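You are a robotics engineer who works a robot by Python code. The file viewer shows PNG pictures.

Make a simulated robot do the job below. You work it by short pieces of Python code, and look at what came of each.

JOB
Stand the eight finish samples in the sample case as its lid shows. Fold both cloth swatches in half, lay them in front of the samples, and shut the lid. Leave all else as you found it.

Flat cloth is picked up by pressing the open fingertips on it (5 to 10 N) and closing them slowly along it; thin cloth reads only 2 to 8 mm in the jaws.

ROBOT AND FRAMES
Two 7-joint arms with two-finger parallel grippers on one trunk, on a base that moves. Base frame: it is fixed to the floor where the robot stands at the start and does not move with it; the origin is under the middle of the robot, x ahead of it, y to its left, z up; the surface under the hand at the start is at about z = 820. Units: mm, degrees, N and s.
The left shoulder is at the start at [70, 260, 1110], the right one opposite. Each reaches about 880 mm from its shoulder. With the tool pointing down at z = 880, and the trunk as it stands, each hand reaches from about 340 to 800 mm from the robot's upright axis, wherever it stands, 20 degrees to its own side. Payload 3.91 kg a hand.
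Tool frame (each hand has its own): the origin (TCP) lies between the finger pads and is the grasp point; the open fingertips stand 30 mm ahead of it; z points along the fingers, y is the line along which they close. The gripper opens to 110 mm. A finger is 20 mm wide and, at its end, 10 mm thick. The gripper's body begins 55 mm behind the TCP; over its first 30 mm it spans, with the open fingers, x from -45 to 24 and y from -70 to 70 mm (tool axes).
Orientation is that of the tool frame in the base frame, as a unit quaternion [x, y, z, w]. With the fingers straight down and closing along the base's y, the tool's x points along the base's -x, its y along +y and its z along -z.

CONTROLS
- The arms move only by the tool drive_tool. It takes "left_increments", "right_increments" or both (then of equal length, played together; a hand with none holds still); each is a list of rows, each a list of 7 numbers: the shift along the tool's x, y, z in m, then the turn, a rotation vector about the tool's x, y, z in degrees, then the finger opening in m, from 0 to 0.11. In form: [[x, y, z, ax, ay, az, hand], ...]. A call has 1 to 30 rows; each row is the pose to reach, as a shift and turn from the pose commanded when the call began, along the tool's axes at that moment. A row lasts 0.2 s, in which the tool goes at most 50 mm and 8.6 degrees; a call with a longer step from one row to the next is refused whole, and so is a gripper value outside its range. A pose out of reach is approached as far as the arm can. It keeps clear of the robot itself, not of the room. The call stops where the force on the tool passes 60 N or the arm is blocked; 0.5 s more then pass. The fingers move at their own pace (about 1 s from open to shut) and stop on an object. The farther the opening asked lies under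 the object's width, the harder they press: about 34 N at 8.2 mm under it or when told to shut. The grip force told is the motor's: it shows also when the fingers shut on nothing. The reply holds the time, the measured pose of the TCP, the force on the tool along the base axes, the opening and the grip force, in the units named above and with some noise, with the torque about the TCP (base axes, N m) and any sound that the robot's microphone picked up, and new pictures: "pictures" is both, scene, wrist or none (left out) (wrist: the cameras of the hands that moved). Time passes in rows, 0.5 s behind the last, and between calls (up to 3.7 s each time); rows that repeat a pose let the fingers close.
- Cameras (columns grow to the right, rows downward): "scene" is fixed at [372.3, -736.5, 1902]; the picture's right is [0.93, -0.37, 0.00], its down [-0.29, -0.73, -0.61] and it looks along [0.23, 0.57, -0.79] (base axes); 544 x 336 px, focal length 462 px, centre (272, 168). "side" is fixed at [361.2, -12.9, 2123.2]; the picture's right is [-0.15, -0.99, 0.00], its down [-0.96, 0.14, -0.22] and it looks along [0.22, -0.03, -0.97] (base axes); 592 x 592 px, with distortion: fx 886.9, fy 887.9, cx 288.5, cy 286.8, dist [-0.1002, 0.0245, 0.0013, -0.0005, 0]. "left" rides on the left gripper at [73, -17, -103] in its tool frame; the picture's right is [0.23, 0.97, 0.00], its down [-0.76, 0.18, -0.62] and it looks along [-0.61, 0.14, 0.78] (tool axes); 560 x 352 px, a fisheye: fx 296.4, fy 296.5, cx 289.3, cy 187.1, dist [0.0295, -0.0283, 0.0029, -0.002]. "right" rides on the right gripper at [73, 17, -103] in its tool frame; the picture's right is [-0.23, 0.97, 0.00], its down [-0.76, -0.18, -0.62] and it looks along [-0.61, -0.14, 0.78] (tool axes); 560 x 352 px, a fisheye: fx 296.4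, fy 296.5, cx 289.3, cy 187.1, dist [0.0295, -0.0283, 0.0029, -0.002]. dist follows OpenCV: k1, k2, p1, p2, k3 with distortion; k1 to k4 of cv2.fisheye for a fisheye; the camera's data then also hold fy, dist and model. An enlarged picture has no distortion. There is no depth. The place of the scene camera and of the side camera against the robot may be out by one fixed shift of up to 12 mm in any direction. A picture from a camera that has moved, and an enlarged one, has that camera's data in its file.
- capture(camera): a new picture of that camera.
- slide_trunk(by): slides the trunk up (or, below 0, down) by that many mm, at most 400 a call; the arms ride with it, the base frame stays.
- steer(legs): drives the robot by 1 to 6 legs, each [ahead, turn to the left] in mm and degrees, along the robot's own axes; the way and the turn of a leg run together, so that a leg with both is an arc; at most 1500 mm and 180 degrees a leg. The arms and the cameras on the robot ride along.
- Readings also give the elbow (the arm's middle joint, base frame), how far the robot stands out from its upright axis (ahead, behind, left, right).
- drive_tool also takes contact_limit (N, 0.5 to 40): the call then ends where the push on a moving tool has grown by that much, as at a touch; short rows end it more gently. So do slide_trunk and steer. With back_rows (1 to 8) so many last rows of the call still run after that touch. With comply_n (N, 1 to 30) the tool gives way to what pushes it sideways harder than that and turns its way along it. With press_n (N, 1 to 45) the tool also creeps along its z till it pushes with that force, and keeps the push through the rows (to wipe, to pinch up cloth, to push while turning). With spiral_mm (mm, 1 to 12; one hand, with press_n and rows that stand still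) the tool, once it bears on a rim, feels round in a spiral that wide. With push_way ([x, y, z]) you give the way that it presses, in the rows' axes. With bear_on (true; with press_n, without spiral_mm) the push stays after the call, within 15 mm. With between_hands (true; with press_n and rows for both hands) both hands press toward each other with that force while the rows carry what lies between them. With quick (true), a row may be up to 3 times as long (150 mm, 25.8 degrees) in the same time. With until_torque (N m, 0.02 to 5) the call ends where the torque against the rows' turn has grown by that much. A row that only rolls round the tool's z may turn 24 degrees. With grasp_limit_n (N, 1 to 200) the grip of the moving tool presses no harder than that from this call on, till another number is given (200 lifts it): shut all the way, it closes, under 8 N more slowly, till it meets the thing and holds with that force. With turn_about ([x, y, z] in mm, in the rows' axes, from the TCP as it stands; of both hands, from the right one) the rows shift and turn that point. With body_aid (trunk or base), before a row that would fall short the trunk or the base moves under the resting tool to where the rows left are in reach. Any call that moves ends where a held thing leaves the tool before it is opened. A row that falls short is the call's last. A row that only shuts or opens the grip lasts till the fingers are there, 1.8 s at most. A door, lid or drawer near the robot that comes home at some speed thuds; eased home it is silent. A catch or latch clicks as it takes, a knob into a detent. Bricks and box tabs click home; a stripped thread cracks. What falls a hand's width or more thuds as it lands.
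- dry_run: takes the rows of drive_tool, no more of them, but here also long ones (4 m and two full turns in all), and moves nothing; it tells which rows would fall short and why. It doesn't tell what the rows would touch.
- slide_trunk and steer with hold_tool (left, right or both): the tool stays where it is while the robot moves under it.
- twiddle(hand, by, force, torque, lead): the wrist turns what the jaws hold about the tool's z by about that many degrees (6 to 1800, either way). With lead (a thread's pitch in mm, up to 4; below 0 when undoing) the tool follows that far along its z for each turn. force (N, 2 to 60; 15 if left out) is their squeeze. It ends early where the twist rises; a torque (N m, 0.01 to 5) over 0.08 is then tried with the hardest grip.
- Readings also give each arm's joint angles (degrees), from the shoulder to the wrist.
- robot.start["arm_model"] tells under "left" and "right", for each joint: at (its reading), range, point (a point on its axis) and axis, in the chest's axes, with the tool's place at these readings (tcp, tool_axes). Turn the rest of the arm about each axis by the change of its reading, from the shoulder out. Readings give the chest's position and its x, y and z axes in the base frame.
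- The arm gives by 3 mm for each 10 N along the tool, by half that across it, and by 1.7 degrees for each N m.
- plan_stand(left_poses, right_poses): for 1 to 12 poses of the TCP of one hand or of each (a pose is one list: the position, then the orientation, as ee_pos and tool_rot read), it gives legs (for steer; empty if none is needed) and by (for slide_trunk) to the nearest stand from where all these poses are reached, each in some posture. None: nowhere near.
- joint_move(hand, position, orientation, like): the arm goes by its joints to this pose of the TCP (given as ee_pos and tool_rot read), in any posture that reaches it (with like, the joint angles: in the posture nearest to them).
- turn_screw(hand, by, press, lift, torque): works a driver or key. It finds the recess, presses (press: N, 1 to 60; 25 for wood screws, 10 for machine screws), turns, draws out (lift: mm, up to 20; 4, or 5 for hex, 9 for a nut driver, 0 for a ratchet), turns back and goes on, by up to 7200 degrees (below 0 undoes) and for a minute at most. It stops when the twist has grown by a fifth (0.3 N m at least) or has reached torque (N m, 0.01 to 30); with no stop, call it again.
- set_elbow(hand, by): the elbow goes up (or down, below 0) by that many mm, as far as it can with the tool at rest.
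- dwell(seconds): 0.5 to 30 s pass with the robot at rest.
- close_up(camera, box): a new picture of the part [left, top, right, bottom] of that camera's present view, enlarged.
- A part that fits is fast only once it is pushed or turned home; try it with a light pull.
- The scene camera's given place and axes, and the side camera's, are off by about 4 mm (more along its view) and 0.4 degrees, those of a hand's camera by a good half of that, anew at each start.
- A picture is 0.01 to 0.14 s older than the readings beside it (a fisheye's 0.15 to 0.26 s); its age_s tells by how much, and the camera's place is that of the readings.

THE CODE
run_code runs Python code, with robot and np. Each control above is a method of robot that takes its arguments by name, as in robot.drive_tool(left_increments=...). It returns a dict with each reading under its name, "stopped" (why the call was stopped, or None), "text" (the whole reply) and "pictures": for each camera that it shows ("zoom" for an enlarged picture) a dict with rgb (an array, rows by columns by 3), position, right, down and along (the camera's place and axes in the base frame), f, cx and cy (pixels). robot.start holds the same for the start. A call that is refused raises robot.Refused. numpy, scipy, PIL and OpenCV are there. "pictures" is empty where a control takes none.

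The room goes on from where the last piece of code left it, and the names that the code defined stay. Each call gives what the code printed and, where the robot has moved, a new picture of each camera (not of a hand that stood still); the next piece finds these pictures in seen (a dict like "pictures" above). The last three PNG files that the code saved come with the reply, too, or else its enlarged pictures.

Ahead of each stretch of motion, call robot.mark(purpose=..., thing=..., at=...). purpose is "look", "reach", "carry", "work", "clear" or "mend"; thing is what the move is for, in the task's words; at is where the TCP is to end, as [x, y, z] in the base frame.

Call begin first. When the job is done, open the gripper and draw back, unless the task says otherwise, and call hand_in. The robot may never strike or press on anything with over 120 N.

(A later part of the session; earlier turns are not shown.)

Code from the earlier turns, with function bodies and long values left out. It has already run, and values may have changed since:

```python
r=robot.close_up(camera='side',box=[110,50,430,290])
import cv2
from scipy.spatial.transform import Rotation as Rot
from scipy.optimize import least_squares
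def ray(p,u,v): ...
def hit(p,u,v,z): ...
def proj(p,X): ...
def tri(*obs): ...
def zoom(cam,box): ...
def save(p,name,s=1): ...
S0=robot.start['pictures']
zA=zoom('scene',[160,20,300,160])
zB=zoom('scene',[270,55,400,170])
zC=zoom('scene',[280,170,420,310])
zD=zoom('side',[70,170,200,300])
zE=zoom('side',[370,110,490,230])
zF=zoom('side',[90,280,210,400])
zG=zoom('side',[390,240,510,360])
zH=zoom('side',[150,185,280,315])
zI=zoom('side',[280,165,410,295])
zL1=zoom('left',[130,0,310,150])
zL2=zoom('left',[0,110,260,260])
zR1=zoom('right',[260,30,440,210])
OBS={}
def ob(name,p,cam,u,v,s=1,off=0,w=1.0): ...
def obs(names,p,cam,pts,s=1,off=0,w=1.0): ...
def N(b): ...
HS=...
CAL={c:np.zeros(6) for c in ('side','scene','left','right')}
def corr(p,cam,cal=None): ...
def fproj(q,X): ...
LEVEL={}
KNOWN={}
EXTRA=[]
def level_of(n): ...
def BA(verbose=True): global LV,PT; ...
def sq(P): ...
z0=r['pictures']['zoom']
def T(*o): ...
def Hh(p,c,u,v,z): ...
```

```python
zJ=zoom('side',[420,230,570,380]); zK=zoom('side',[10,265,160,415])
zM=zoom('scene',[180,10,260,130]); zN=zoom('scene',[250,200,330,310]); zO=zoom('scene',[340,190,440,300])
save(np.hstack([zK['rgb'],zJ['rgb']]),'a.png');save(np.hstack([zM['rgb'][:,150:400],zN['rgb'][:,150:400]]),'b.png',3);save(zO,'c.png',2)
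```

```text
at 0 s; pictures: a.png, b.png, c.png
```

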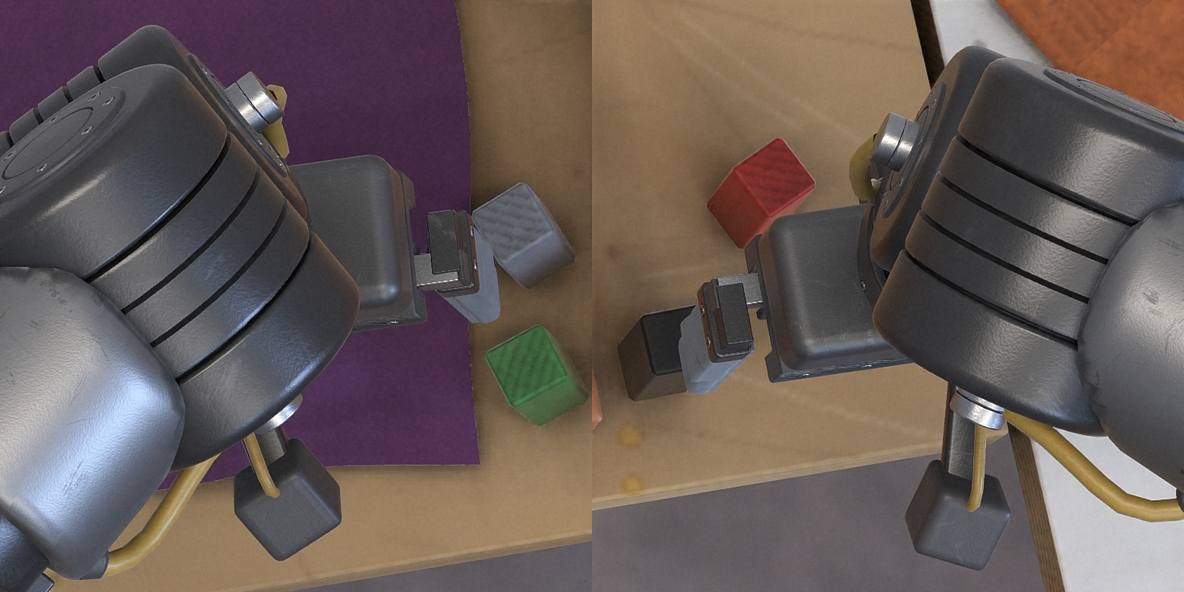

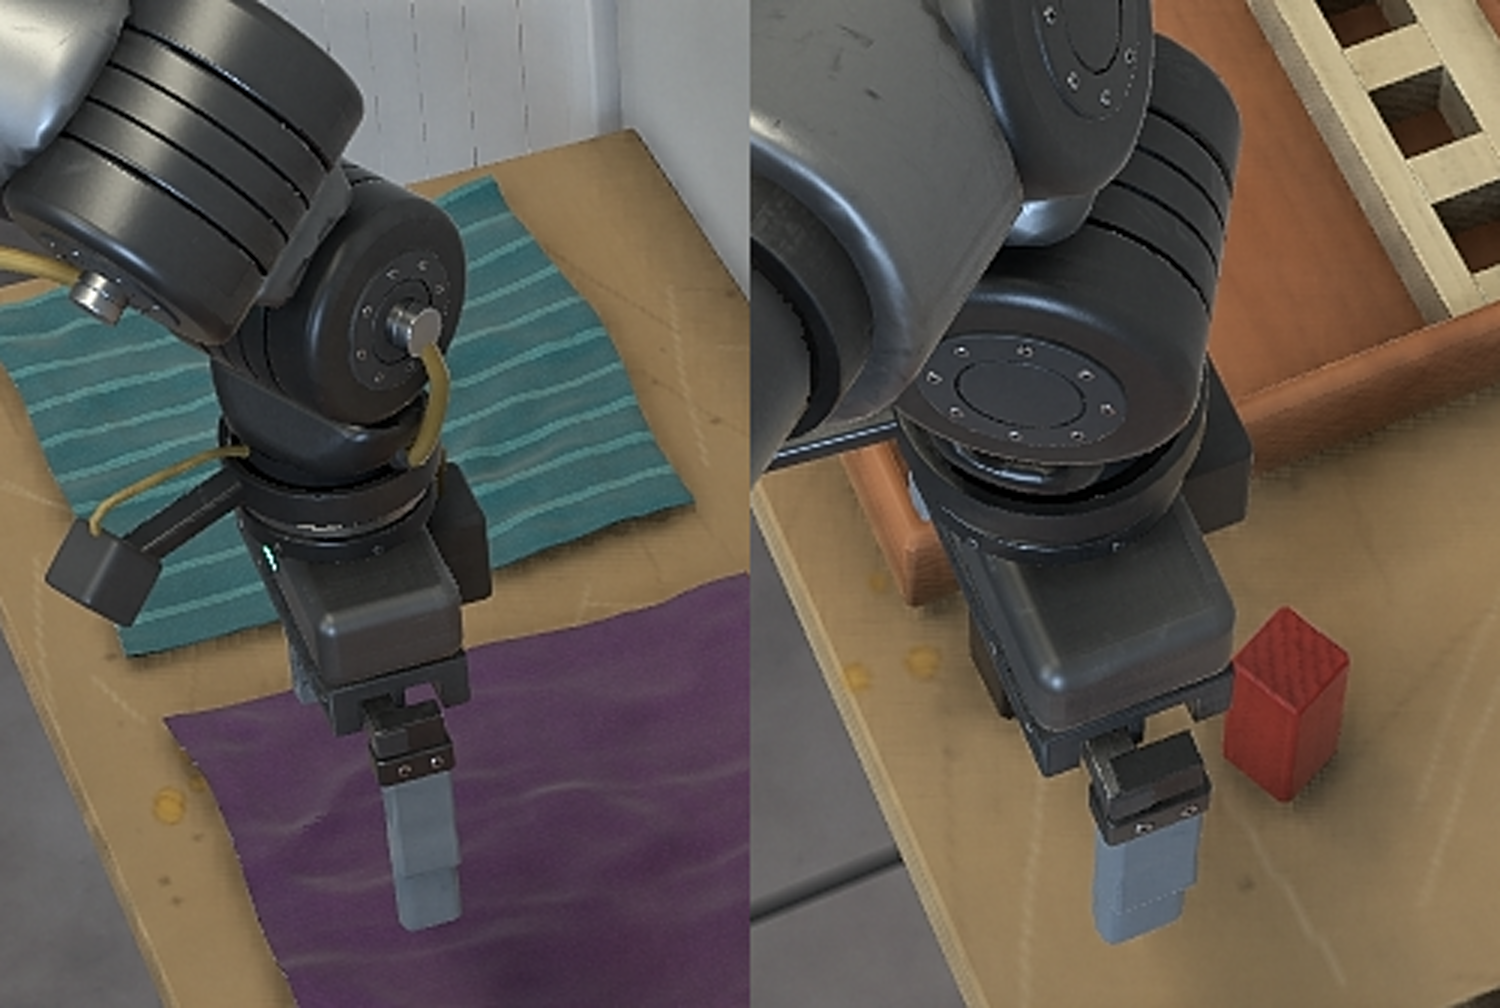

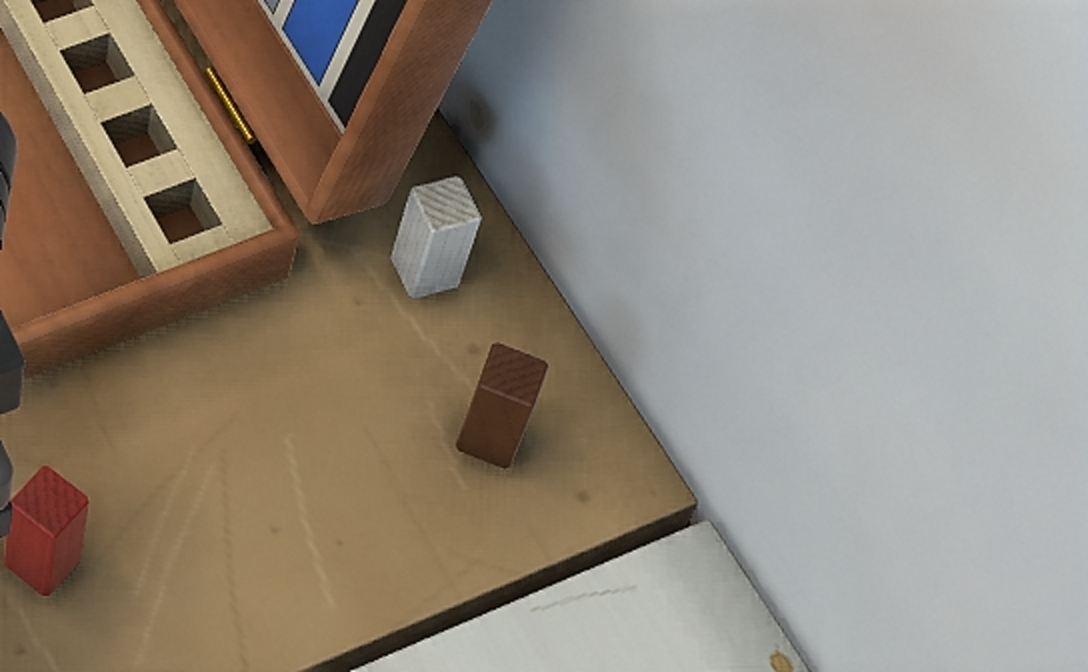

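```python
ST=dict(robot.start)
def pose(h,s=None):
    s=s or ST
    return np.array(s[h+'_ee_pos'],float),Rot.from_quat(s[h+'_tool_rot']).as_matrix()
def totool(h,X,s=None):
    p,R=pose(h,s);return ((np.array(X)-p)@R).round(1)
def atz(p,cam,u,v,h,zt):
    P,R=pose(h);return totool(h,hit(corr(p,cam),u,v,P[2]-zt))
# left hand, -y side, in the side zoom zK and scene zoom zM
for n,a,b in [('rail near corner',(426,322),(336,733)),('rail far corner',(414,180),(471,697)),('finger tip near',(482,322),(405,930)),('finger tip',(500,313),(415,931)),('cam low corner',(283,561),(47,578))]:
    X,e=T((zK,'side',*a),(zM,'scene',150+b[0]/3,b[1]/3));print(n,totool('left',X),e)
for zt in(-55,-60,-85): print(zt,atz(zK,'side',426,322,'left',zt),atz(zK,'side',414,180,'left',zt),atz(zJ,'side',770-592,381,'right',zt),atz(zJ,'side',747-592,250,'right',zt))
def draw(p,cam,pts,s=2,col=(255,0,0),im=None,lines=None):
    if im is None: im=cv2.resize(p['rgb'],None,fx=s,fy=s,interpolation=cv2.INTER_CUBIC)
    uv=proj(corr(p,cam),pts)*s-0.5
    if lines:
        for i,j in lines: cv2.line(im,tuple((uv[i]*16).astype(int).tolist()),tuple((uv[j]*16).astype(int).tolist()),col,1,cv2.LINE_AA,4)
    else:
        for q in uv: cv2.circle(im,tuple((q*16).astype(int).tolist()),40,col,1,cv2.LINE_AA,4)
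    return im
BL=[(0,1),(1,3),(3,2),(2,0),(4,5),(5,7),(7,6),(6,4),(0,4),(1,5),(2,6),(3,7)]
def boxpts(xr,yr,zr): return np.array([[x,y,z] for x in xr for y in yr for z in zr],float)
def drawhand(p,cam,h,s=2,w=110):
    P,R=pose(h);im=None
    for b in [((-24,24),(-50,50),(-85,-55)),((-10,10),(w/2,w/2+10),(0,30)),((-10,10),(-w/2-10,-w/2),(0,30))]:
        im=draw(p,cam,boxpts(*b)@R.T+P,s,im=im,lines=BL)
    return im
save(np.hstack([drawhand(zK,'side','left',1.5),drawhand(zJ,'side','right',1.5)]),'a.png')
save(np.hstack([drawhand(zM,'scene','left',3)[:,450:1200],drawhand(zN,'scene','right',3)[:,450:1200]]),'b.png')
save(np.vstack([drawhand(S0['left'],'left','left',2),drawhand(S0['right'],'right','right',2)]),'c.png')
```

```text
rail near corner [ 22.1 -55.9 -58.3] [0.5, 0.5]
rail far corner [-23.5 -56.8 -58.9] [0.2, 0.2]
finger tip near [  8.2 -59.1  34.1] [0.2, 0.2]
finger tip [  6.8 -66.4  28.3] [0.5, 0.5]
cam low corner [  97.2  -16.9 -116. ] [0.6, 0.6]
-55 [ 22.  -55.3 -55. ] [-24.2 -56.2 -55. ] [ 21.4  55.6 -55.1] [-23.1  55.1 -55.3]
-60 [ 22.9 -56.2 -60. ] [-23.1 -57.  -60. ] [ 22.1  56.7 -60.1] [-22.1  56.2 -60.3]
-85 [ 27.5 -60.4 -85. ] [-17.4 -61.3 -85. ] [ 26.   62.2 -85.1] [-17.2  61.8 -85.3]
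at 0 s; pictures: a.png, b.png, c.png
```

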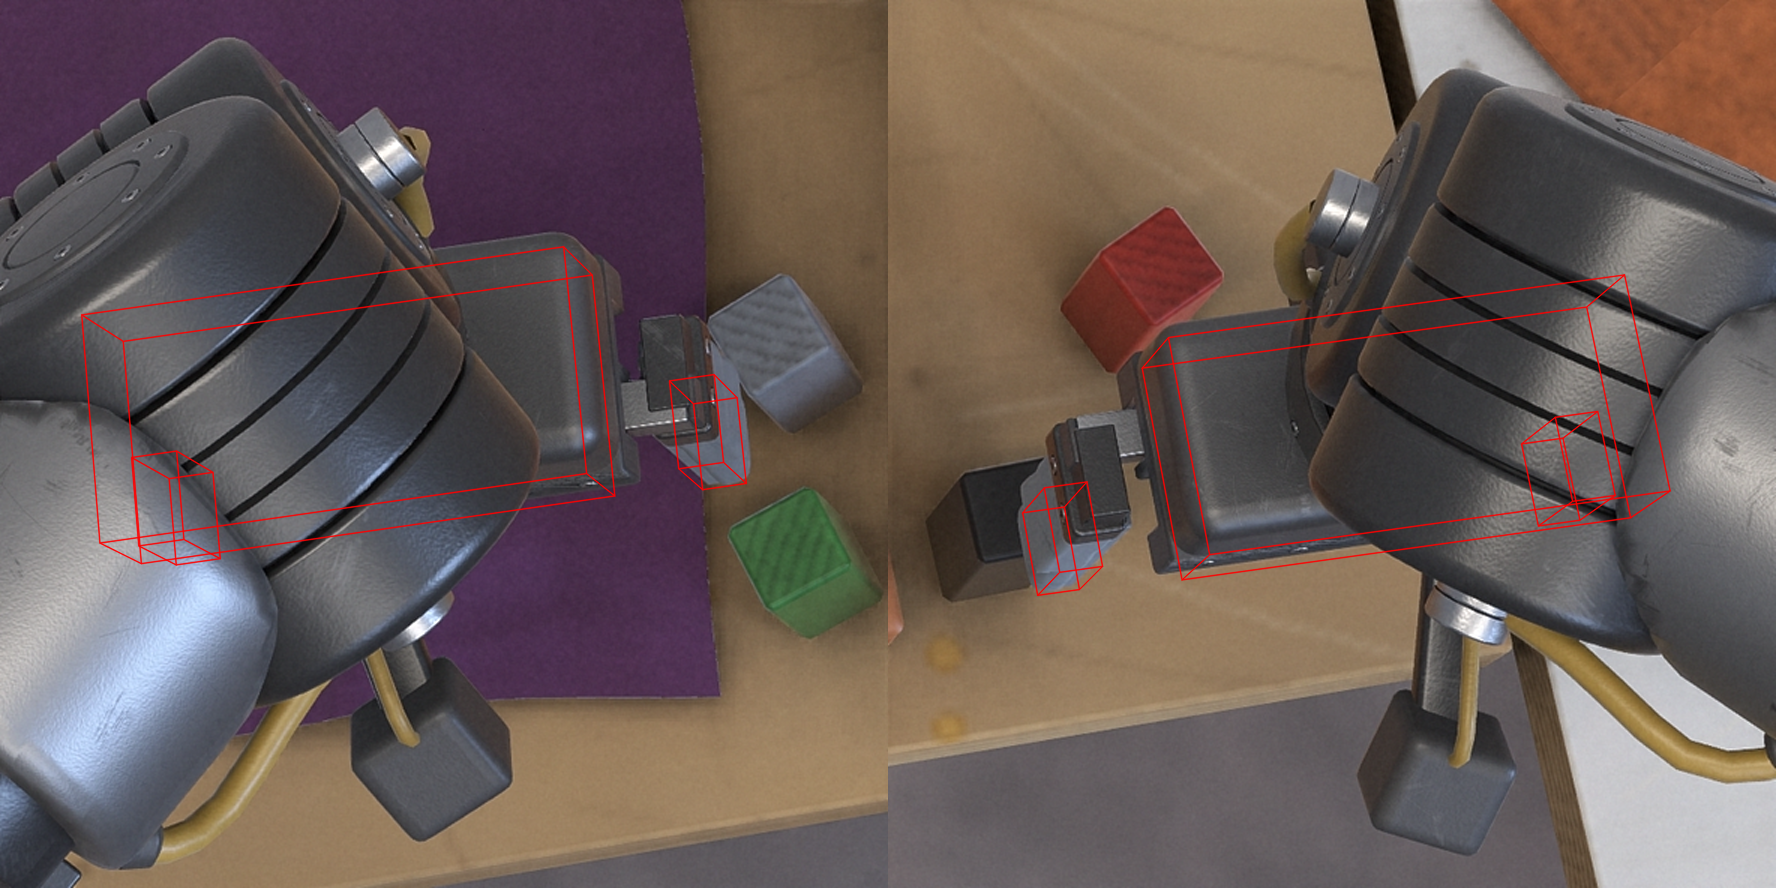

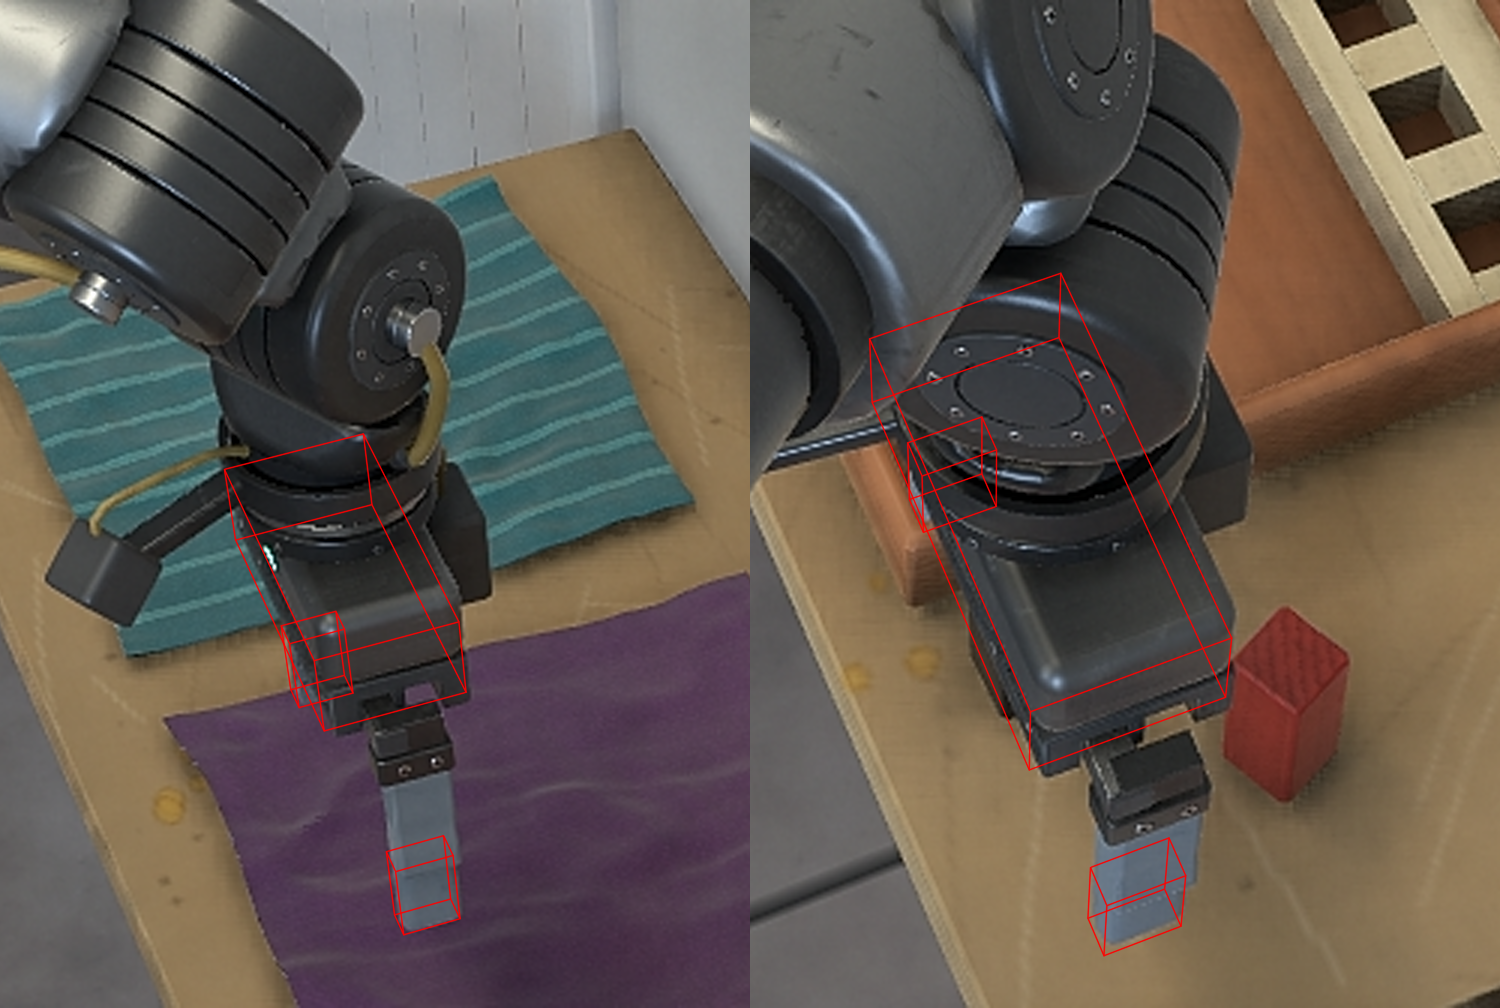

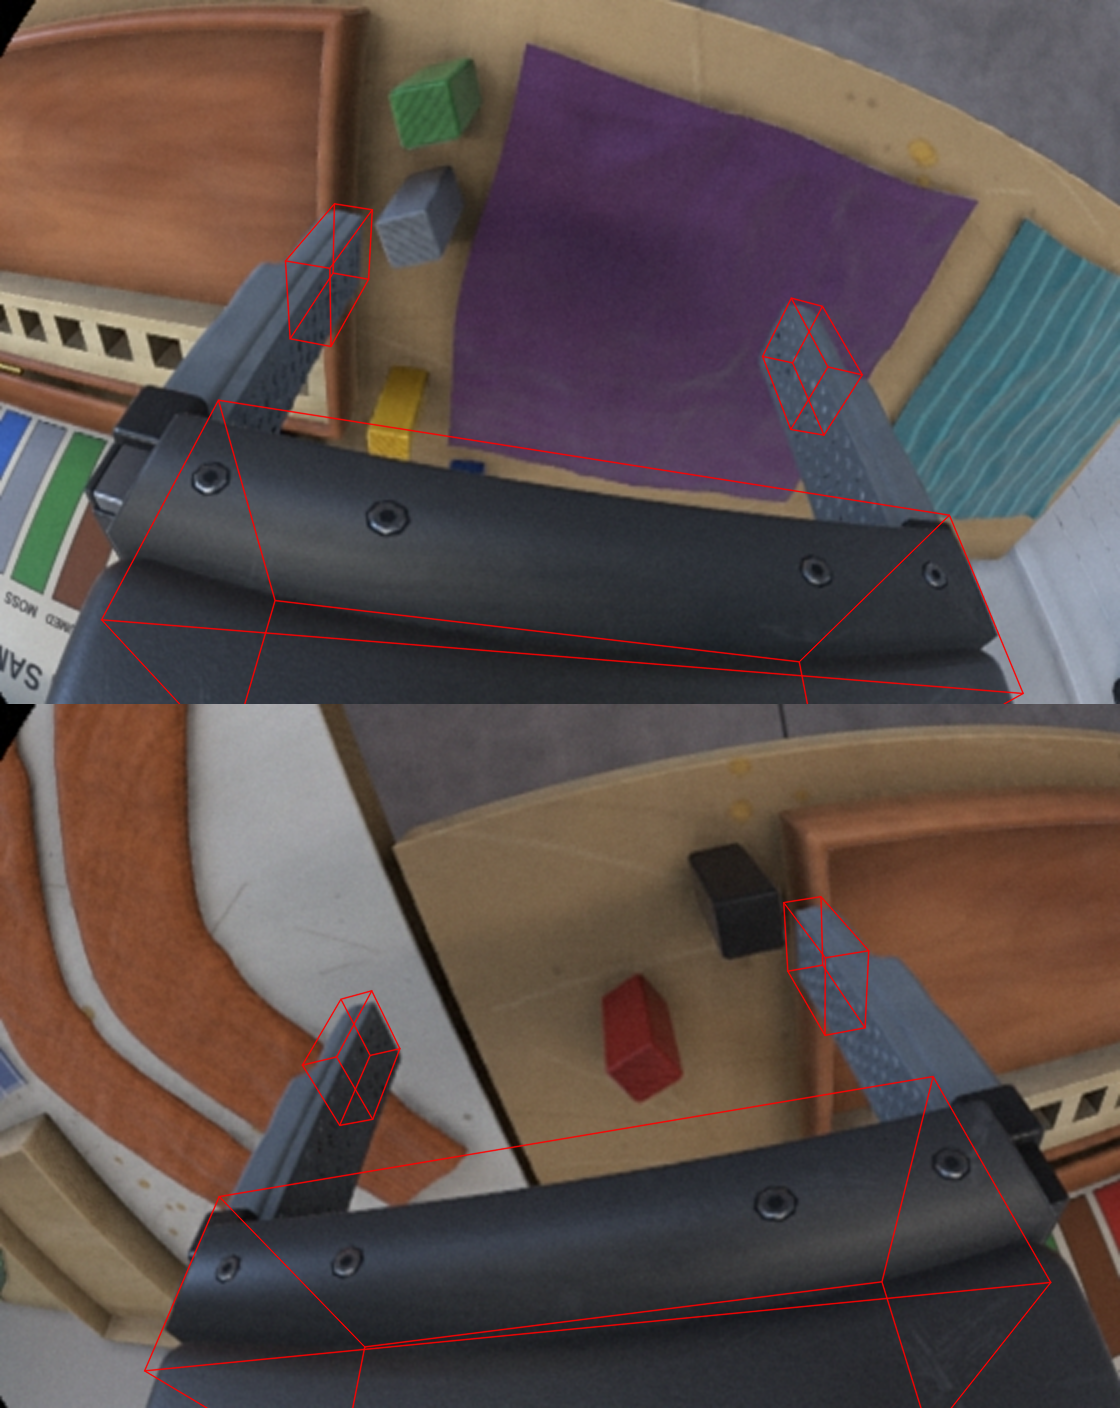

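```python
def avg(cam,n=6,box=None):
    ps=[(zoom(cam,box) if box else robot.capture(camera=cam)['pictures'][cam]) for i in range(n)]
    q=dict(ps[0]);q['rgb']=np.mean([p['rgb'].astype(np.float32) for p in ps],0);return q
aS=avg('side',4);aC=avg('scene',4)
def warp(p,cam,G):
    uv=proj(corr(p,cam),G.reshape(-1,3)).reshape(G.shape[0],G.shape[1],2).astype(np.float32)-0.5
    return cv2.remap(p['rgb'],uv[...,0],uv[...,1],cv2.INTER_CUBIC)
def wallgrid(dx):
    y,z=np.meshgrid(np.arange(420,-600,-1.5),np.arange(1330,800,-1.5))
    return np.stack([885+dx-0.02*y,y,z],-1)
G=wallgrid(0)
def enh(im):
    g=im.mean(2);g=cv2.GaussianBlur(g,(0,0),2)-cv2.GaussianBlur(g,(0,0),16)
    return np.clip(128+g*25,0,255).astype(np.uint8)
a=warp(aS,'side',G);b=warp(aC,'scene',G)
save(np.vstack([np.hstack([a,b]).clip(0,255).astype(np.uint8),np.dstack([np.hstack([enh(a),enh(b)])]*3)]),'a.png')
```

```text
at 0 s; pictures: a.png
```

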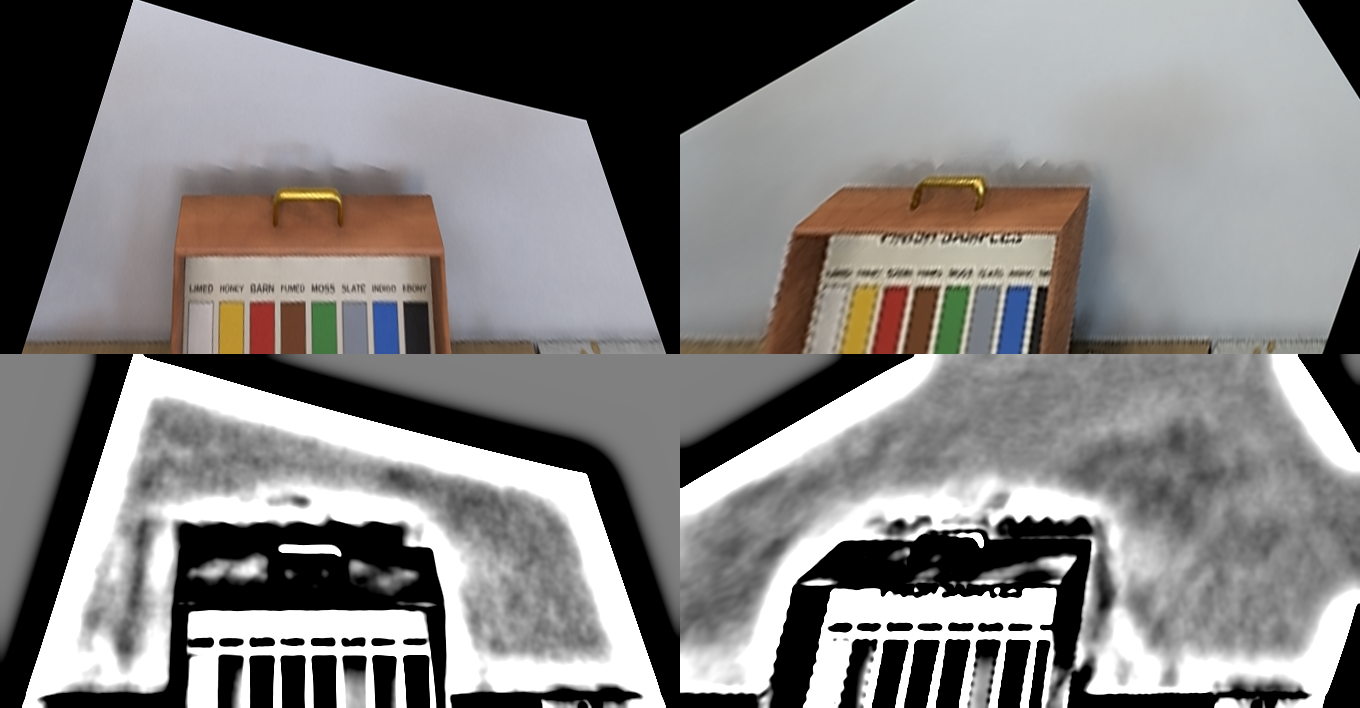

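```python
import time
AM=robot.start['arm_model']
def RR(yaw=0,pitch=0,roll=0):
    return (Rot.from_euler('z',yaw,degrees=True)*Rot.from_euler('x',roll,degrees=True)*Rot.from_euler('y',-pitch,degrees=True)).as_matrix()@np.diag([-1.,1,-1])
def P7(p,R): return [float(v) for v in p]+[float(v) for v in Rot.from_matrix(R).as_quat()]
def fk(h,q):
    m=AM[h];R=np.eye(3);t=np.zeros(3);pts=[];ax=[]
    for i in range(7):
        a=np.array(m['axis'][i]);a=a/np.linalg.norm(a);p=np.array(m['point'][i])
        pts.append(R@p+t);ax.append(R@a)
        Ri=Rot.from_rotvec(a*np.radians(q[i]-m['at'][i])).as_matrix()
        t=t+R@(p-Ri@p);R=R@Ri
    return R@np.array(m['tcp'])+t,R@np.array(m['tool_axes']).T,np.array(pts),np.array(ax)
def chest(b=None):
    if b is None: return np.array(ST['chest position']),np.array(ST['chest axes']).T
    return np.array([b[0],b[1],b[3] if len(b)>3 else 1110.]),Rot.from_euler('z',b[2],degrees=True).as_matrix()
def ik(h,p,R,b=None,q0=None):
    c,C=chest(b);pl=C.T@(np.array(p)-c);Rl=C.T@R
    q0=np.array(q0 if q0 is not None else ST[h+'_joint angles']);rg=np.array(AM[h]['range'])
    def f(q):
        a,Ra,_,_=fk(h,q)
        return np.concatenate([a-pl,200*Rot.from_matrix(Ra@Rl.T).as_rotvec(),0.01*(q-q0)])
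    s=least_squares(f,np.clip(q0,rg[:,0]+2.1,rg[:,1]-2.1),bounds=(rg[:,0]+2,rg[:,1]-2))
    pts=fk(h,s.x)[2]@C.T+c
    return s.x.round(0),round(float(np.linalg.norm(s.fun[:6])),1),pts[3:6].round(0)
tests={'left':[((820,217,882),RR(7,20)),((748,173,882),RR(0,20)),((570,178,882),RR(22,20)),((741,-146,892),RR(1,20)),((741,-146,950),RR(1,20))],
'right':[((822,-321,882),RR(45,20)),((822,-315,882),RR(-45,20)),((838,-250,875),RR(78,45)),((730,106,885),RR(1,45)),((570,-252,882),RR(2,20)),((738,22,892),RR(1,20))]}
for b in [(100,0,0),(150,0,0),(180,0,0)]:
    print(b)
    for h in tests:
        for p,R in tests[h]:
            q,e,pts=ik(h,p,R,b);print(' ',h,p,q,e,pts.tolist())
print(robot.plan_stand(left_poses=[P7(*t) for t in tests['left']],right_poses=[P7(*t) for t in tests['right']]))
print(robot.dry_run(left_increments=[[0,0,0.02,0,0,0,0.11]]))
```

```text
(100, 0, 0)
  left (820, 217, 882) [ 107.   13. -128.   66.  -55.   11.  154.] 0.0 [[533.0, 322.0, 1200.0], [718.0, 198.0, 1128.0], [755.0, 209.0, 1061.0]]
  left (748, 173, 882) [ 110.   17. -123.   88.  -57.    1.  161.] 0.0 [[523.0, 345.0, 1220.0], [655.0, 172.0, 1133.0], [683.0, 173.0, 1061.0]]
  left (570, 178, 882) [ 91.  37. -88. 115. -82.  -7. 170.] 98.9 [[490.0, 464.0, 1119.0], [570.0, 244.0, 1130.0], [576.0, 231.0, 1054.0]]
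  left (741, -146, 892) [ 93. -21. -87.  41. -77. -17. 150.] 28.5 [[512.0, 96.0, 1128.0], [647.0, -95.0, 1140.0], [658.0, -113.0, 1065.0]]
  left (741, -146, 950) [102. -21. -96.  44. -76.  -3. 156.] 30.5 [[505.0, 96.0, 1181.0], [630.0, -101.0, 1194.0], [657.0, -111.0, 1122.0]]
  right (822, -321, 882) [ 108.   25. -139.   60.  -36.   35.   95.] 0.0 [[511.0, -403.0, 1196.0], [727.0, -354.0, 1119.0], [776.0, -367.0, 1061.0]]
  right (822, -315, 882) [ 101.   15. -118.   49.  -74.    5.  170.] 0.0 [[539.0, -331.0, 1165.0], [754.0, -245.0, 1131.0], [776.0, -269.0, 1061.0]]
  right (838, -250, 875) [  95.   25. -132.   45.  -11.   58.   76.] 0.0 [[522.0, -401.0, 1123.0], [744.0, -386.0, 1050.0], [810.0, -381.0, 1009.0]]
  right (730, 106, 885) [ 93. -15. -98.  68. -76. -39. 170.] 0.0 [[526.0, -130.0, 1122.0], [587.0, 95.0, 1096.0], [596.0, 104.0, 1019.0]]
  right (570, -252, 882) [ 98.  45. -95. 130. -82. -14. 170.] 16.3 [[459.0, -504.0, 1146.0], [509.0, -275.0, 1137.0], [516.0, -269.0, 1060.0]]
  right (738, 22, 892) [ 108.   -9. -119.   68.  -62.    8.  169.] 0.0 [[526.0, -172.0, 1208.0], [637.0, 22.0, 1139.0], [673.0, 21.0, 1071.0]]
(150, 0, 0)
  left (820, 217, 882) [ 110.   19. -125.   82.  -57.    3.  161.] 0.0 [[571.0, 359.0, 1216.0], [726.0, 204.0, 1132.0], [755.0, 209.0, 1061.0]]
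  left (748, 173, 882) [ 112.   20. -122.  101.  -59.   -4.  169.] 0.0 [[565.0, 365.0, 1230.0], [662.0, 174.0, 1135.0], [683.0, 173.0, 1061.0]]
  left (570, 178, 882) [ 84.  44. -80. 126. -82.  -9. 170.] 119.9 [[511.0, 503.0, 1087.0], [576.0, 280.0, 1117.0], [579.0, 260.0, 1042.0]]
  left (741, -146, 892) [ 95. -21. -90.  52. -82. -15. 162.] 15.8 [[561.0, 96.0, 1138.0], [659.0, -117.0, 1145.0], [669.0, -127.0, 1069.0]]
  left (741, -146, 950) [104. -21. -94.  53. -82.  -4. 165.] 17.2 [[553.0, 96.0, 1189.0], [645.0, -119.0, 1200.0], [668.0, -125.0, 1126.0]]
  right (822, -321, 882) [ 111.   33. -133.   76.  -41.   24.   96.] 0.0 [[533.0, -450.0, 1209.0], [735.0, -364.0, 1126.0], [776.0, -367.0, 1061.0]]
  right (822, -315, 882) [  98.   24. -103.   62.  -82.   -6.  170.] 18.0 [[576.0, -384.0, 1153.0], [780.0, -270.0, 1138.0], [792.0, -280.0, 1062.0]]
  right (838, -250, 875) [ 100.   34. -129.   66.  -17.   46.   72.] 0.0 [[544.0, -454.0, 1148.0], [753.0, -396.0, 1060.0], [810.0, -381.0, 1009.0]]
  right (730, 106, 885) [ 88. -13. -90.  76. -82. -46. 170.] 24.3 [[582.0, -147.0, 1095.0], [618.0, 85.0, 1094.0], [615.0, 95.0, 1017.0]]
  right (570, -252, 882) [ 129.   36. -145.  140.  -41.  -19.  170.] 29.7 [[482.0, -469.0, 1288.0], [516.0, -296.0, 1135.0], [516.0, -286.0, 1058.0]]
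  right (738, 22, 892) [ 98.  -4. -96.  78. -82. -10. 170.] 0.9 [[592.0, -205.0, 1160.0], [661.0, 18.0, 1147.0], [674.0, 21.0, 1071.0]]
(180, 0, 0)
  left (820, 217, 882) [ 111.   21. -124.   91.  -58.   -0.  166.] 0.0 [[594.0, 375.0, 1222.0], [730.0, 206.0, 1134.0], [755.0, 209.0, 1061.0]]
  left (748, 173, 882) [ 100.   26. -100.  106.  -79.  -13.  170.] 0.0 [[600.0, 397.0, 1165.0], [673.0, 176.0, 1137.0], [683.0, 173.0, 1061.0]]
  left (570, 178, 882) [ 119.   41. -145.  142.  -26.  -30.  170.] 122.0 [[522.0, 494.0, 1235.0], [536.0, 314.0, 1085.0], [525.0, 282.0, 1016.0]]
  left (741, -146, 892) [ 97. -21. -94.  59. -82. -11. 170.] 10.9 [[590.0, 96.0, 1150.0], [662.0, -127.0, 1146.0], [675.0, -133.0, 1070.0]]
  left (741, -146, 950) [105. -21. -95.  59. -82.  -1. 170.] 13.1 [[580.0, 96.0, 1199.0], [653.0, -127.0, 1201.0], [678.0, -131.0, 1128.0]]
  right (822, -321, 882) [ 113.   38. -131.   85.  -43.   19.   97.] 0.0 [[547.0, -474.0, 1212.0], [739.0, -370.0, 1129.0], [776.0, -367.0, 1061.0]]
  right (822, -315, 882) [  99.   28. -103.   69.  -82.   -4.  170.] 35.3 [[596.0, -409.0, 1157.0], [793.0, -283.0, 1139.0], [804.0, -292.0, 1063.0]]
  right (838, -250, 875) [ 102.   39. -127.   75.  -19.   40.   71.] 0.0 [[557.0, -479.0, 1155.0], [758.0, -402.0, 1063.0], [810.0, -381.0, 1009.0]]
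  right (730, 106, 885) [ 86. -11. -89.  82. -82. -46. 170.] 43.2 [[615.0, -160.0, 1088.0], [635.0, 74.0, 1091.0], [630.0, 86.0, 1015.0]]
  right (570, -252, 882) [ 129.   38. -145.  142.  -41.  -17.  170.] 39.3 [[507.0, -476.0, 1286.0], [538.0, -301.0, 1135.0], [537.0, -290.0, 1058.0]]
  right (738, 22, 892) [ 98.  -2. -95.  82. -82.  -8. 170.] 18.3 [[623.0, -213.0, 1162.0], [679.0, 14.0, 1148.0], [691.0, 17.0, 1072.0]]
{'stopped': None, 'text': 'legs: [[225.0, 0.0]]\nby: 200.0', 'legs': [[225.0, 0.0]], 'by': 200.0, 'pictures': {}}
{'stopped': None, 'text': 'every row is in reach', 'every row is in reach': '', 'pictures': {}}
at 0 s; pictures: scene, side
```

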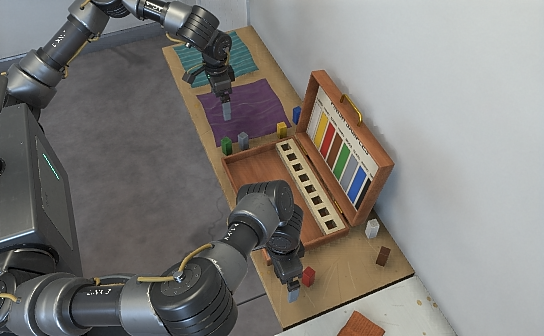

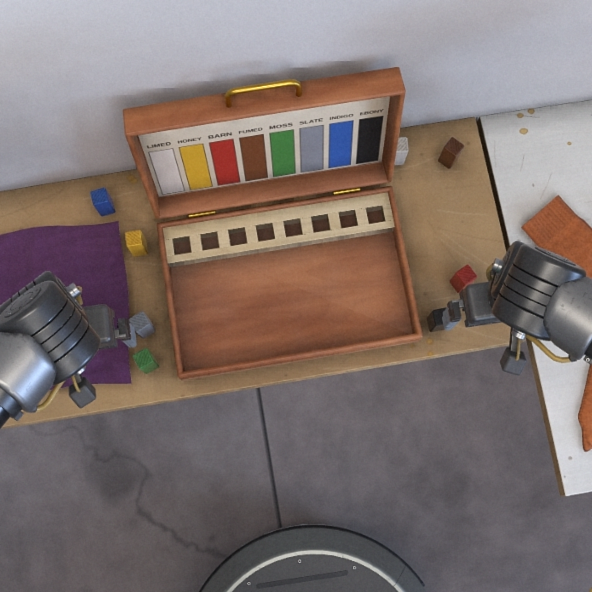

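```python
def ikm(h,p,R,b=None,q0=None):
    c,C=chest(b);pl=C.T@(np.array(p)-c);Rl=C.T@R
    q0=np.array(q0 if q0 is not None else ST[h+'_joint angles']);rg=np.array(AM[h]['range'])
    def f(q):
        a,Ra,_,_=fk(h,q)
        m=np.minimum(q-rg[:,0],rg[:,1]-q)
        return np.concatenate([a-pl,200*Rot.from_matrix(Ra@Rl.T).as_rotvec(),0.03*np.maximum(0,25-m),0.002*(q-q0)])
    s=least_squares(f,np.clip(q0,rg[:,0]+.1,rg[:,1]-.1),bounds=(rg[:,0],rg[:,1]),max_nfev=60)
    m=np.minimum(s.x-rg[:,0],rg[:,1]-s.x)
    e=np.linalg.norm(s.fun[:6])
    return s.x,(round(m.min()) if e<1 else -round(e)),int(m.argmin())+1
SM={'green':(574.5,178.2,22.3),'gray':(627.8,177.4,24.8),'yellow':(752.2,173.2,0.3),'blue':(824,217.4,7.2),'black':(572.9,-251.9,2),'red':(628.3,-299.5,26.5),'brown':(826,-318.3,44.9),'white':(839.9,-238,-5.1)}
HOLE={k:np.array(sq([PT[n] for n in N('h%d_'%k)])[0]) for k in range(1,9)};print(HOLE)
DEST=dict(white=1,yellow=2,red=3,brown=4,green=5,gray=6,blue=7,black=8)
def tcp_for(c,R,ztop,ov=22):
    # fingertip centre lies ov below the top, on the sample's axis 10 mm up the finger
    g=np.array([c[0],c[1],ztop-ov+10*-R[2,2]]);return g-20*R[:,2]
for b in [(100,0,0),(150,0,0),(150,0,0,1210)]:
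  print(b)
  for n,(x,y,a) in SM.items():
    h='left' if y>0 else 'right';s=-1 if y>0 else 1
    out=[]
    for pit in ([0,20] if n!='white' else [35,50]):
        o=[]
        for yw in (a,a+s*90) if n!='white' else (a+85,):
            R=RR(yw,pit);o.append('%d:%d(j%d)'%((yw,)+ikm(h,tcp_for((x,y),R,877),R,b)[1:]))
        o.append('->')
        for yw in (1,1+s*90):
            R=RR(yw,pit);o.append('%d:%d(j%d)'%((yw,)+ikm(h,tcp_for(HOLE[DEST[n]],R,900),R,b)[1:]))
        out.append('p%d '%pit+' '.join(o))
    print(' ',n,' | '.join(out))
```

```text
{1: array([738. , 106.6]), 2: array([739. ,  64.6]), 3: array([739.9,  22.7]), 4: array([740.8, -19.1]), 5: array([741.6, -61.1]), 6: array([ 742.5, -102.9]), 7: array([ 743.2, -144.7]), 8: array([ 744.3, -186.9])}
(100, 0, 0)
  green p0 22:-61(j5) -67:24(j3) -> 1:-12(j2) -89:-12(j2) | p20 22:-97(j5) -67:21(j4) -> 1:8(j2) -89:15(j2)
  gray p0 24:-40(j5) -65:23(j3) -> 1:-32(j2) -89:-31(j2) | p20 24:-78(j5) -65:25(j3) -> 1:-1(j2) -89:8(j2)
  yellow p0 0:19(j3) -89:18(j3) -> 1:16(j5) -89:17(j2) | p20 0:14(j7) -89:25(j3) -> 1:5(j7) -89:25(j3)
  blue p0 7:-8(j3) -82:-8(j3) -> 1:-52(j2) -89:-52(j2) | p20 7:22(j7) -82:17(j3) -> 1:-22(j2) -89:0(j2)
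  black p0 2:4(j7) 92:21(j5) -> 1:18(j3) 91:18(j3) | p20 2:-14(j7) 92:25(j3) -> 1:14(j7) 91:25(j3)
  red p0 26:19(j5) 116:19(j5) -> 1:1(j2) 91:1(j2) | p20 26:25(j3) 116:23(j5) -> 1:8(j7) 91:21(j2)
  brown p0 44:-11(j3) 134:-11(j3) -> 1:9(j2) 91:9(j2) | p20 44:25(j3) 134:-49(j3) -> 1:7(j7) 91:27(j2)
  white p35 79:22(j3) -> 1:6(j5) 91:20(j2) | p50 79:25(j3) -> 1:0(j5) 91:29(j2)
(150, 0, 0)
  green p0 22:-85(j5) -67:17(j4) -> 1:3(j2) -89:3(j2) | p20 22:-118(j5) -67:10(j4) -> 1:0(j7) -89:22(j2)
  gray p0 24:-65(j5) -65:24(j3) -> 1:-14(j2) -89:-14(j2) | p20 24:-102(j5) -65:21(j4) -> 1:1(j7) -89:16(j2)
  yellow p0 0:16(j7) -89:21(j3) -> 1:8(j7) -89:22(j3) | p20 0:4(j7) -89:25(j3) -> 1:-4(j5) -89:28(j3)
  blue p0 7:16(j3) -82:16(j3) -> 1:-34(j2) -89:-34(j2) | p20 7:14(j7) -82:25(j3) -> 1:-9(j2) -89:8(j2)
  black p0 2:-9(j5) 92:15(j4) -> 1:16(j7) 91:21(j3) | p20 2:-27(j3) 92:17(j4) -> 1:5(j7) 91:25(j3)
  red p0 26:19(j5) 116:19(j5) -> 1:10(j7) 91:10(j2) | p20 26:15(j4) 116:24(j5) -> 1:0(j7) 91:27(j2)
  brown p0 44:15(j5) 134:15(j3) -> 1:10(j7) 91:16(j2) | p20 44:25(j3) 134:-22(j3) -> 1:0(j7) 91:32(j5)
  white p35 79:25(j3) -> 1:-13(j7) 91:26(j2) | p50 79:25(j3) -> 1:-30(j5) 91:34(j2)
(150, 0, 0, 1210)
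  green p0 22:-69(j5) -67:22(j4) -> 1:2(j2) -89:2(j2) | p20 22:-94(j5) -67:16(j4) -> 1:3(j7) -89:21(j2)
  gray p0 24:-52(j5) -65:24(j3) -> 1:-16(j2) -89:-16(j2) | p20 24:-81(j5) -65:25(j3) -> 1:5(j2) -89:15(j2)
  yellow p0 0:18(j7) -89:23(j3) -> 1:10(j7) -89:23(j2) | p20 0:11(j7) -89:25(j3) -> 1:0(j7) -89:25(j3)
  blue p0 7:20(j5) -82:20(j5) -> 1:-36(j2) -89:-36(j2) | p20 7:20(j7) -82:25(j3) -> 1:-8(j2) -89:6(j2)
  black p0 2:0(j7) 92:20(j4) -> 1:18(j7) 91:23(j3) | p20 2:-15(j7) 92:22(j4) -> 1:10(j7) 91:25(j3)
  red p0 26:22(j5) 116:22(j5) -> 1:10(j2) 91:10(j2) | p20 26:21(j4) 116:25(j3) -> 1:2(j7) 91:27(j2)
  brown p0 44:19(j5) 134:19(j5) -> 1:13(j7) 91:16(j2) | p20 44:25(j3) 134:-21(j3) -> 1:0(j7) 91:28(j3)
  white p35 79:25(j3) -> 1:1(j5) 91:24(j2) | p50 79:25(j3) -> 1:0(j5) 91:32(j2)
at 0 s; pictures: none, as the robot has not moved
```

```python
def cyl(c,a,r,l0,l1,n=20,m=2):
    a=a/np.linalg.norm(a);u=np.cross(a,[0.3,0.5,0.81]);u/=np.linalg.norm(u);v=np.cross(a,u)
    t=np.linspace(0,2*np.pi,n,endpoint=False)
    return np.concatenate([c+a*l+r*(np.outer(np.cos(t),u)+np.outer(np.sin(t),v)) for l in np.linspace(l0,l1,m)])
def armparts(h,q,b=None,m=2):
    c,C=chest(b);p,R,pts,ax=fk(h,q);pts=pts@C.T+c;ax=ax@C.T;p=C@p+c;R=C@R
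    fa=pts[4]-pts[3];L=np.linalg.norm(fa)
    return {'j6':cyl(pts[5],ax[5],42,-45,45,m=m),'j6c':cyl(pts[5],ax[5],10,-62,62,8),'j5':cyl(pts[4],ax[4],46,-50,50,m=m),'fl':cyl(p,R[:,2],36,-150,-100,m=m),'fore':cyl(pts[3],fa,45,0,L-50,m=m*2)}
ims=[]
for h,p,cam,s in [('left',zK,'side',1.5),('right',zJ,'side',1.5)]:
    im=None
    for (k,v),col in zip(armparts(h,ST[h+'_joint angles']).items(),[(255,0,0),(255,0,255),(0,255,0),(0,255,255),(255,255,0)]): im=draw(p,cam,v,s,col,im)
    ims.append(im)
save(np.hstack(ims),'a.png')
zP=zoom('scene',[130,0,290,100]);zQ=zoom('scene',[170,170,340,300]);ims=[]
for h,p,cam,s in [('left',zP,'scene',1.7),('right',zQ,'scene',1.7)]:
    im=None
    for (k,v),col in zip(armparts(h,ST[h+'_joint angles']).items(),[(255,0,0),(255,0,255),(0,255,0),(0,255,255),(255,255,0)]): im=draw(p,cam,v,s,col,im)
    ims.append(im)
save(np.hstack(ims),'b.png')
```

```text
at 0 s; pictures: a.png, b.png
```

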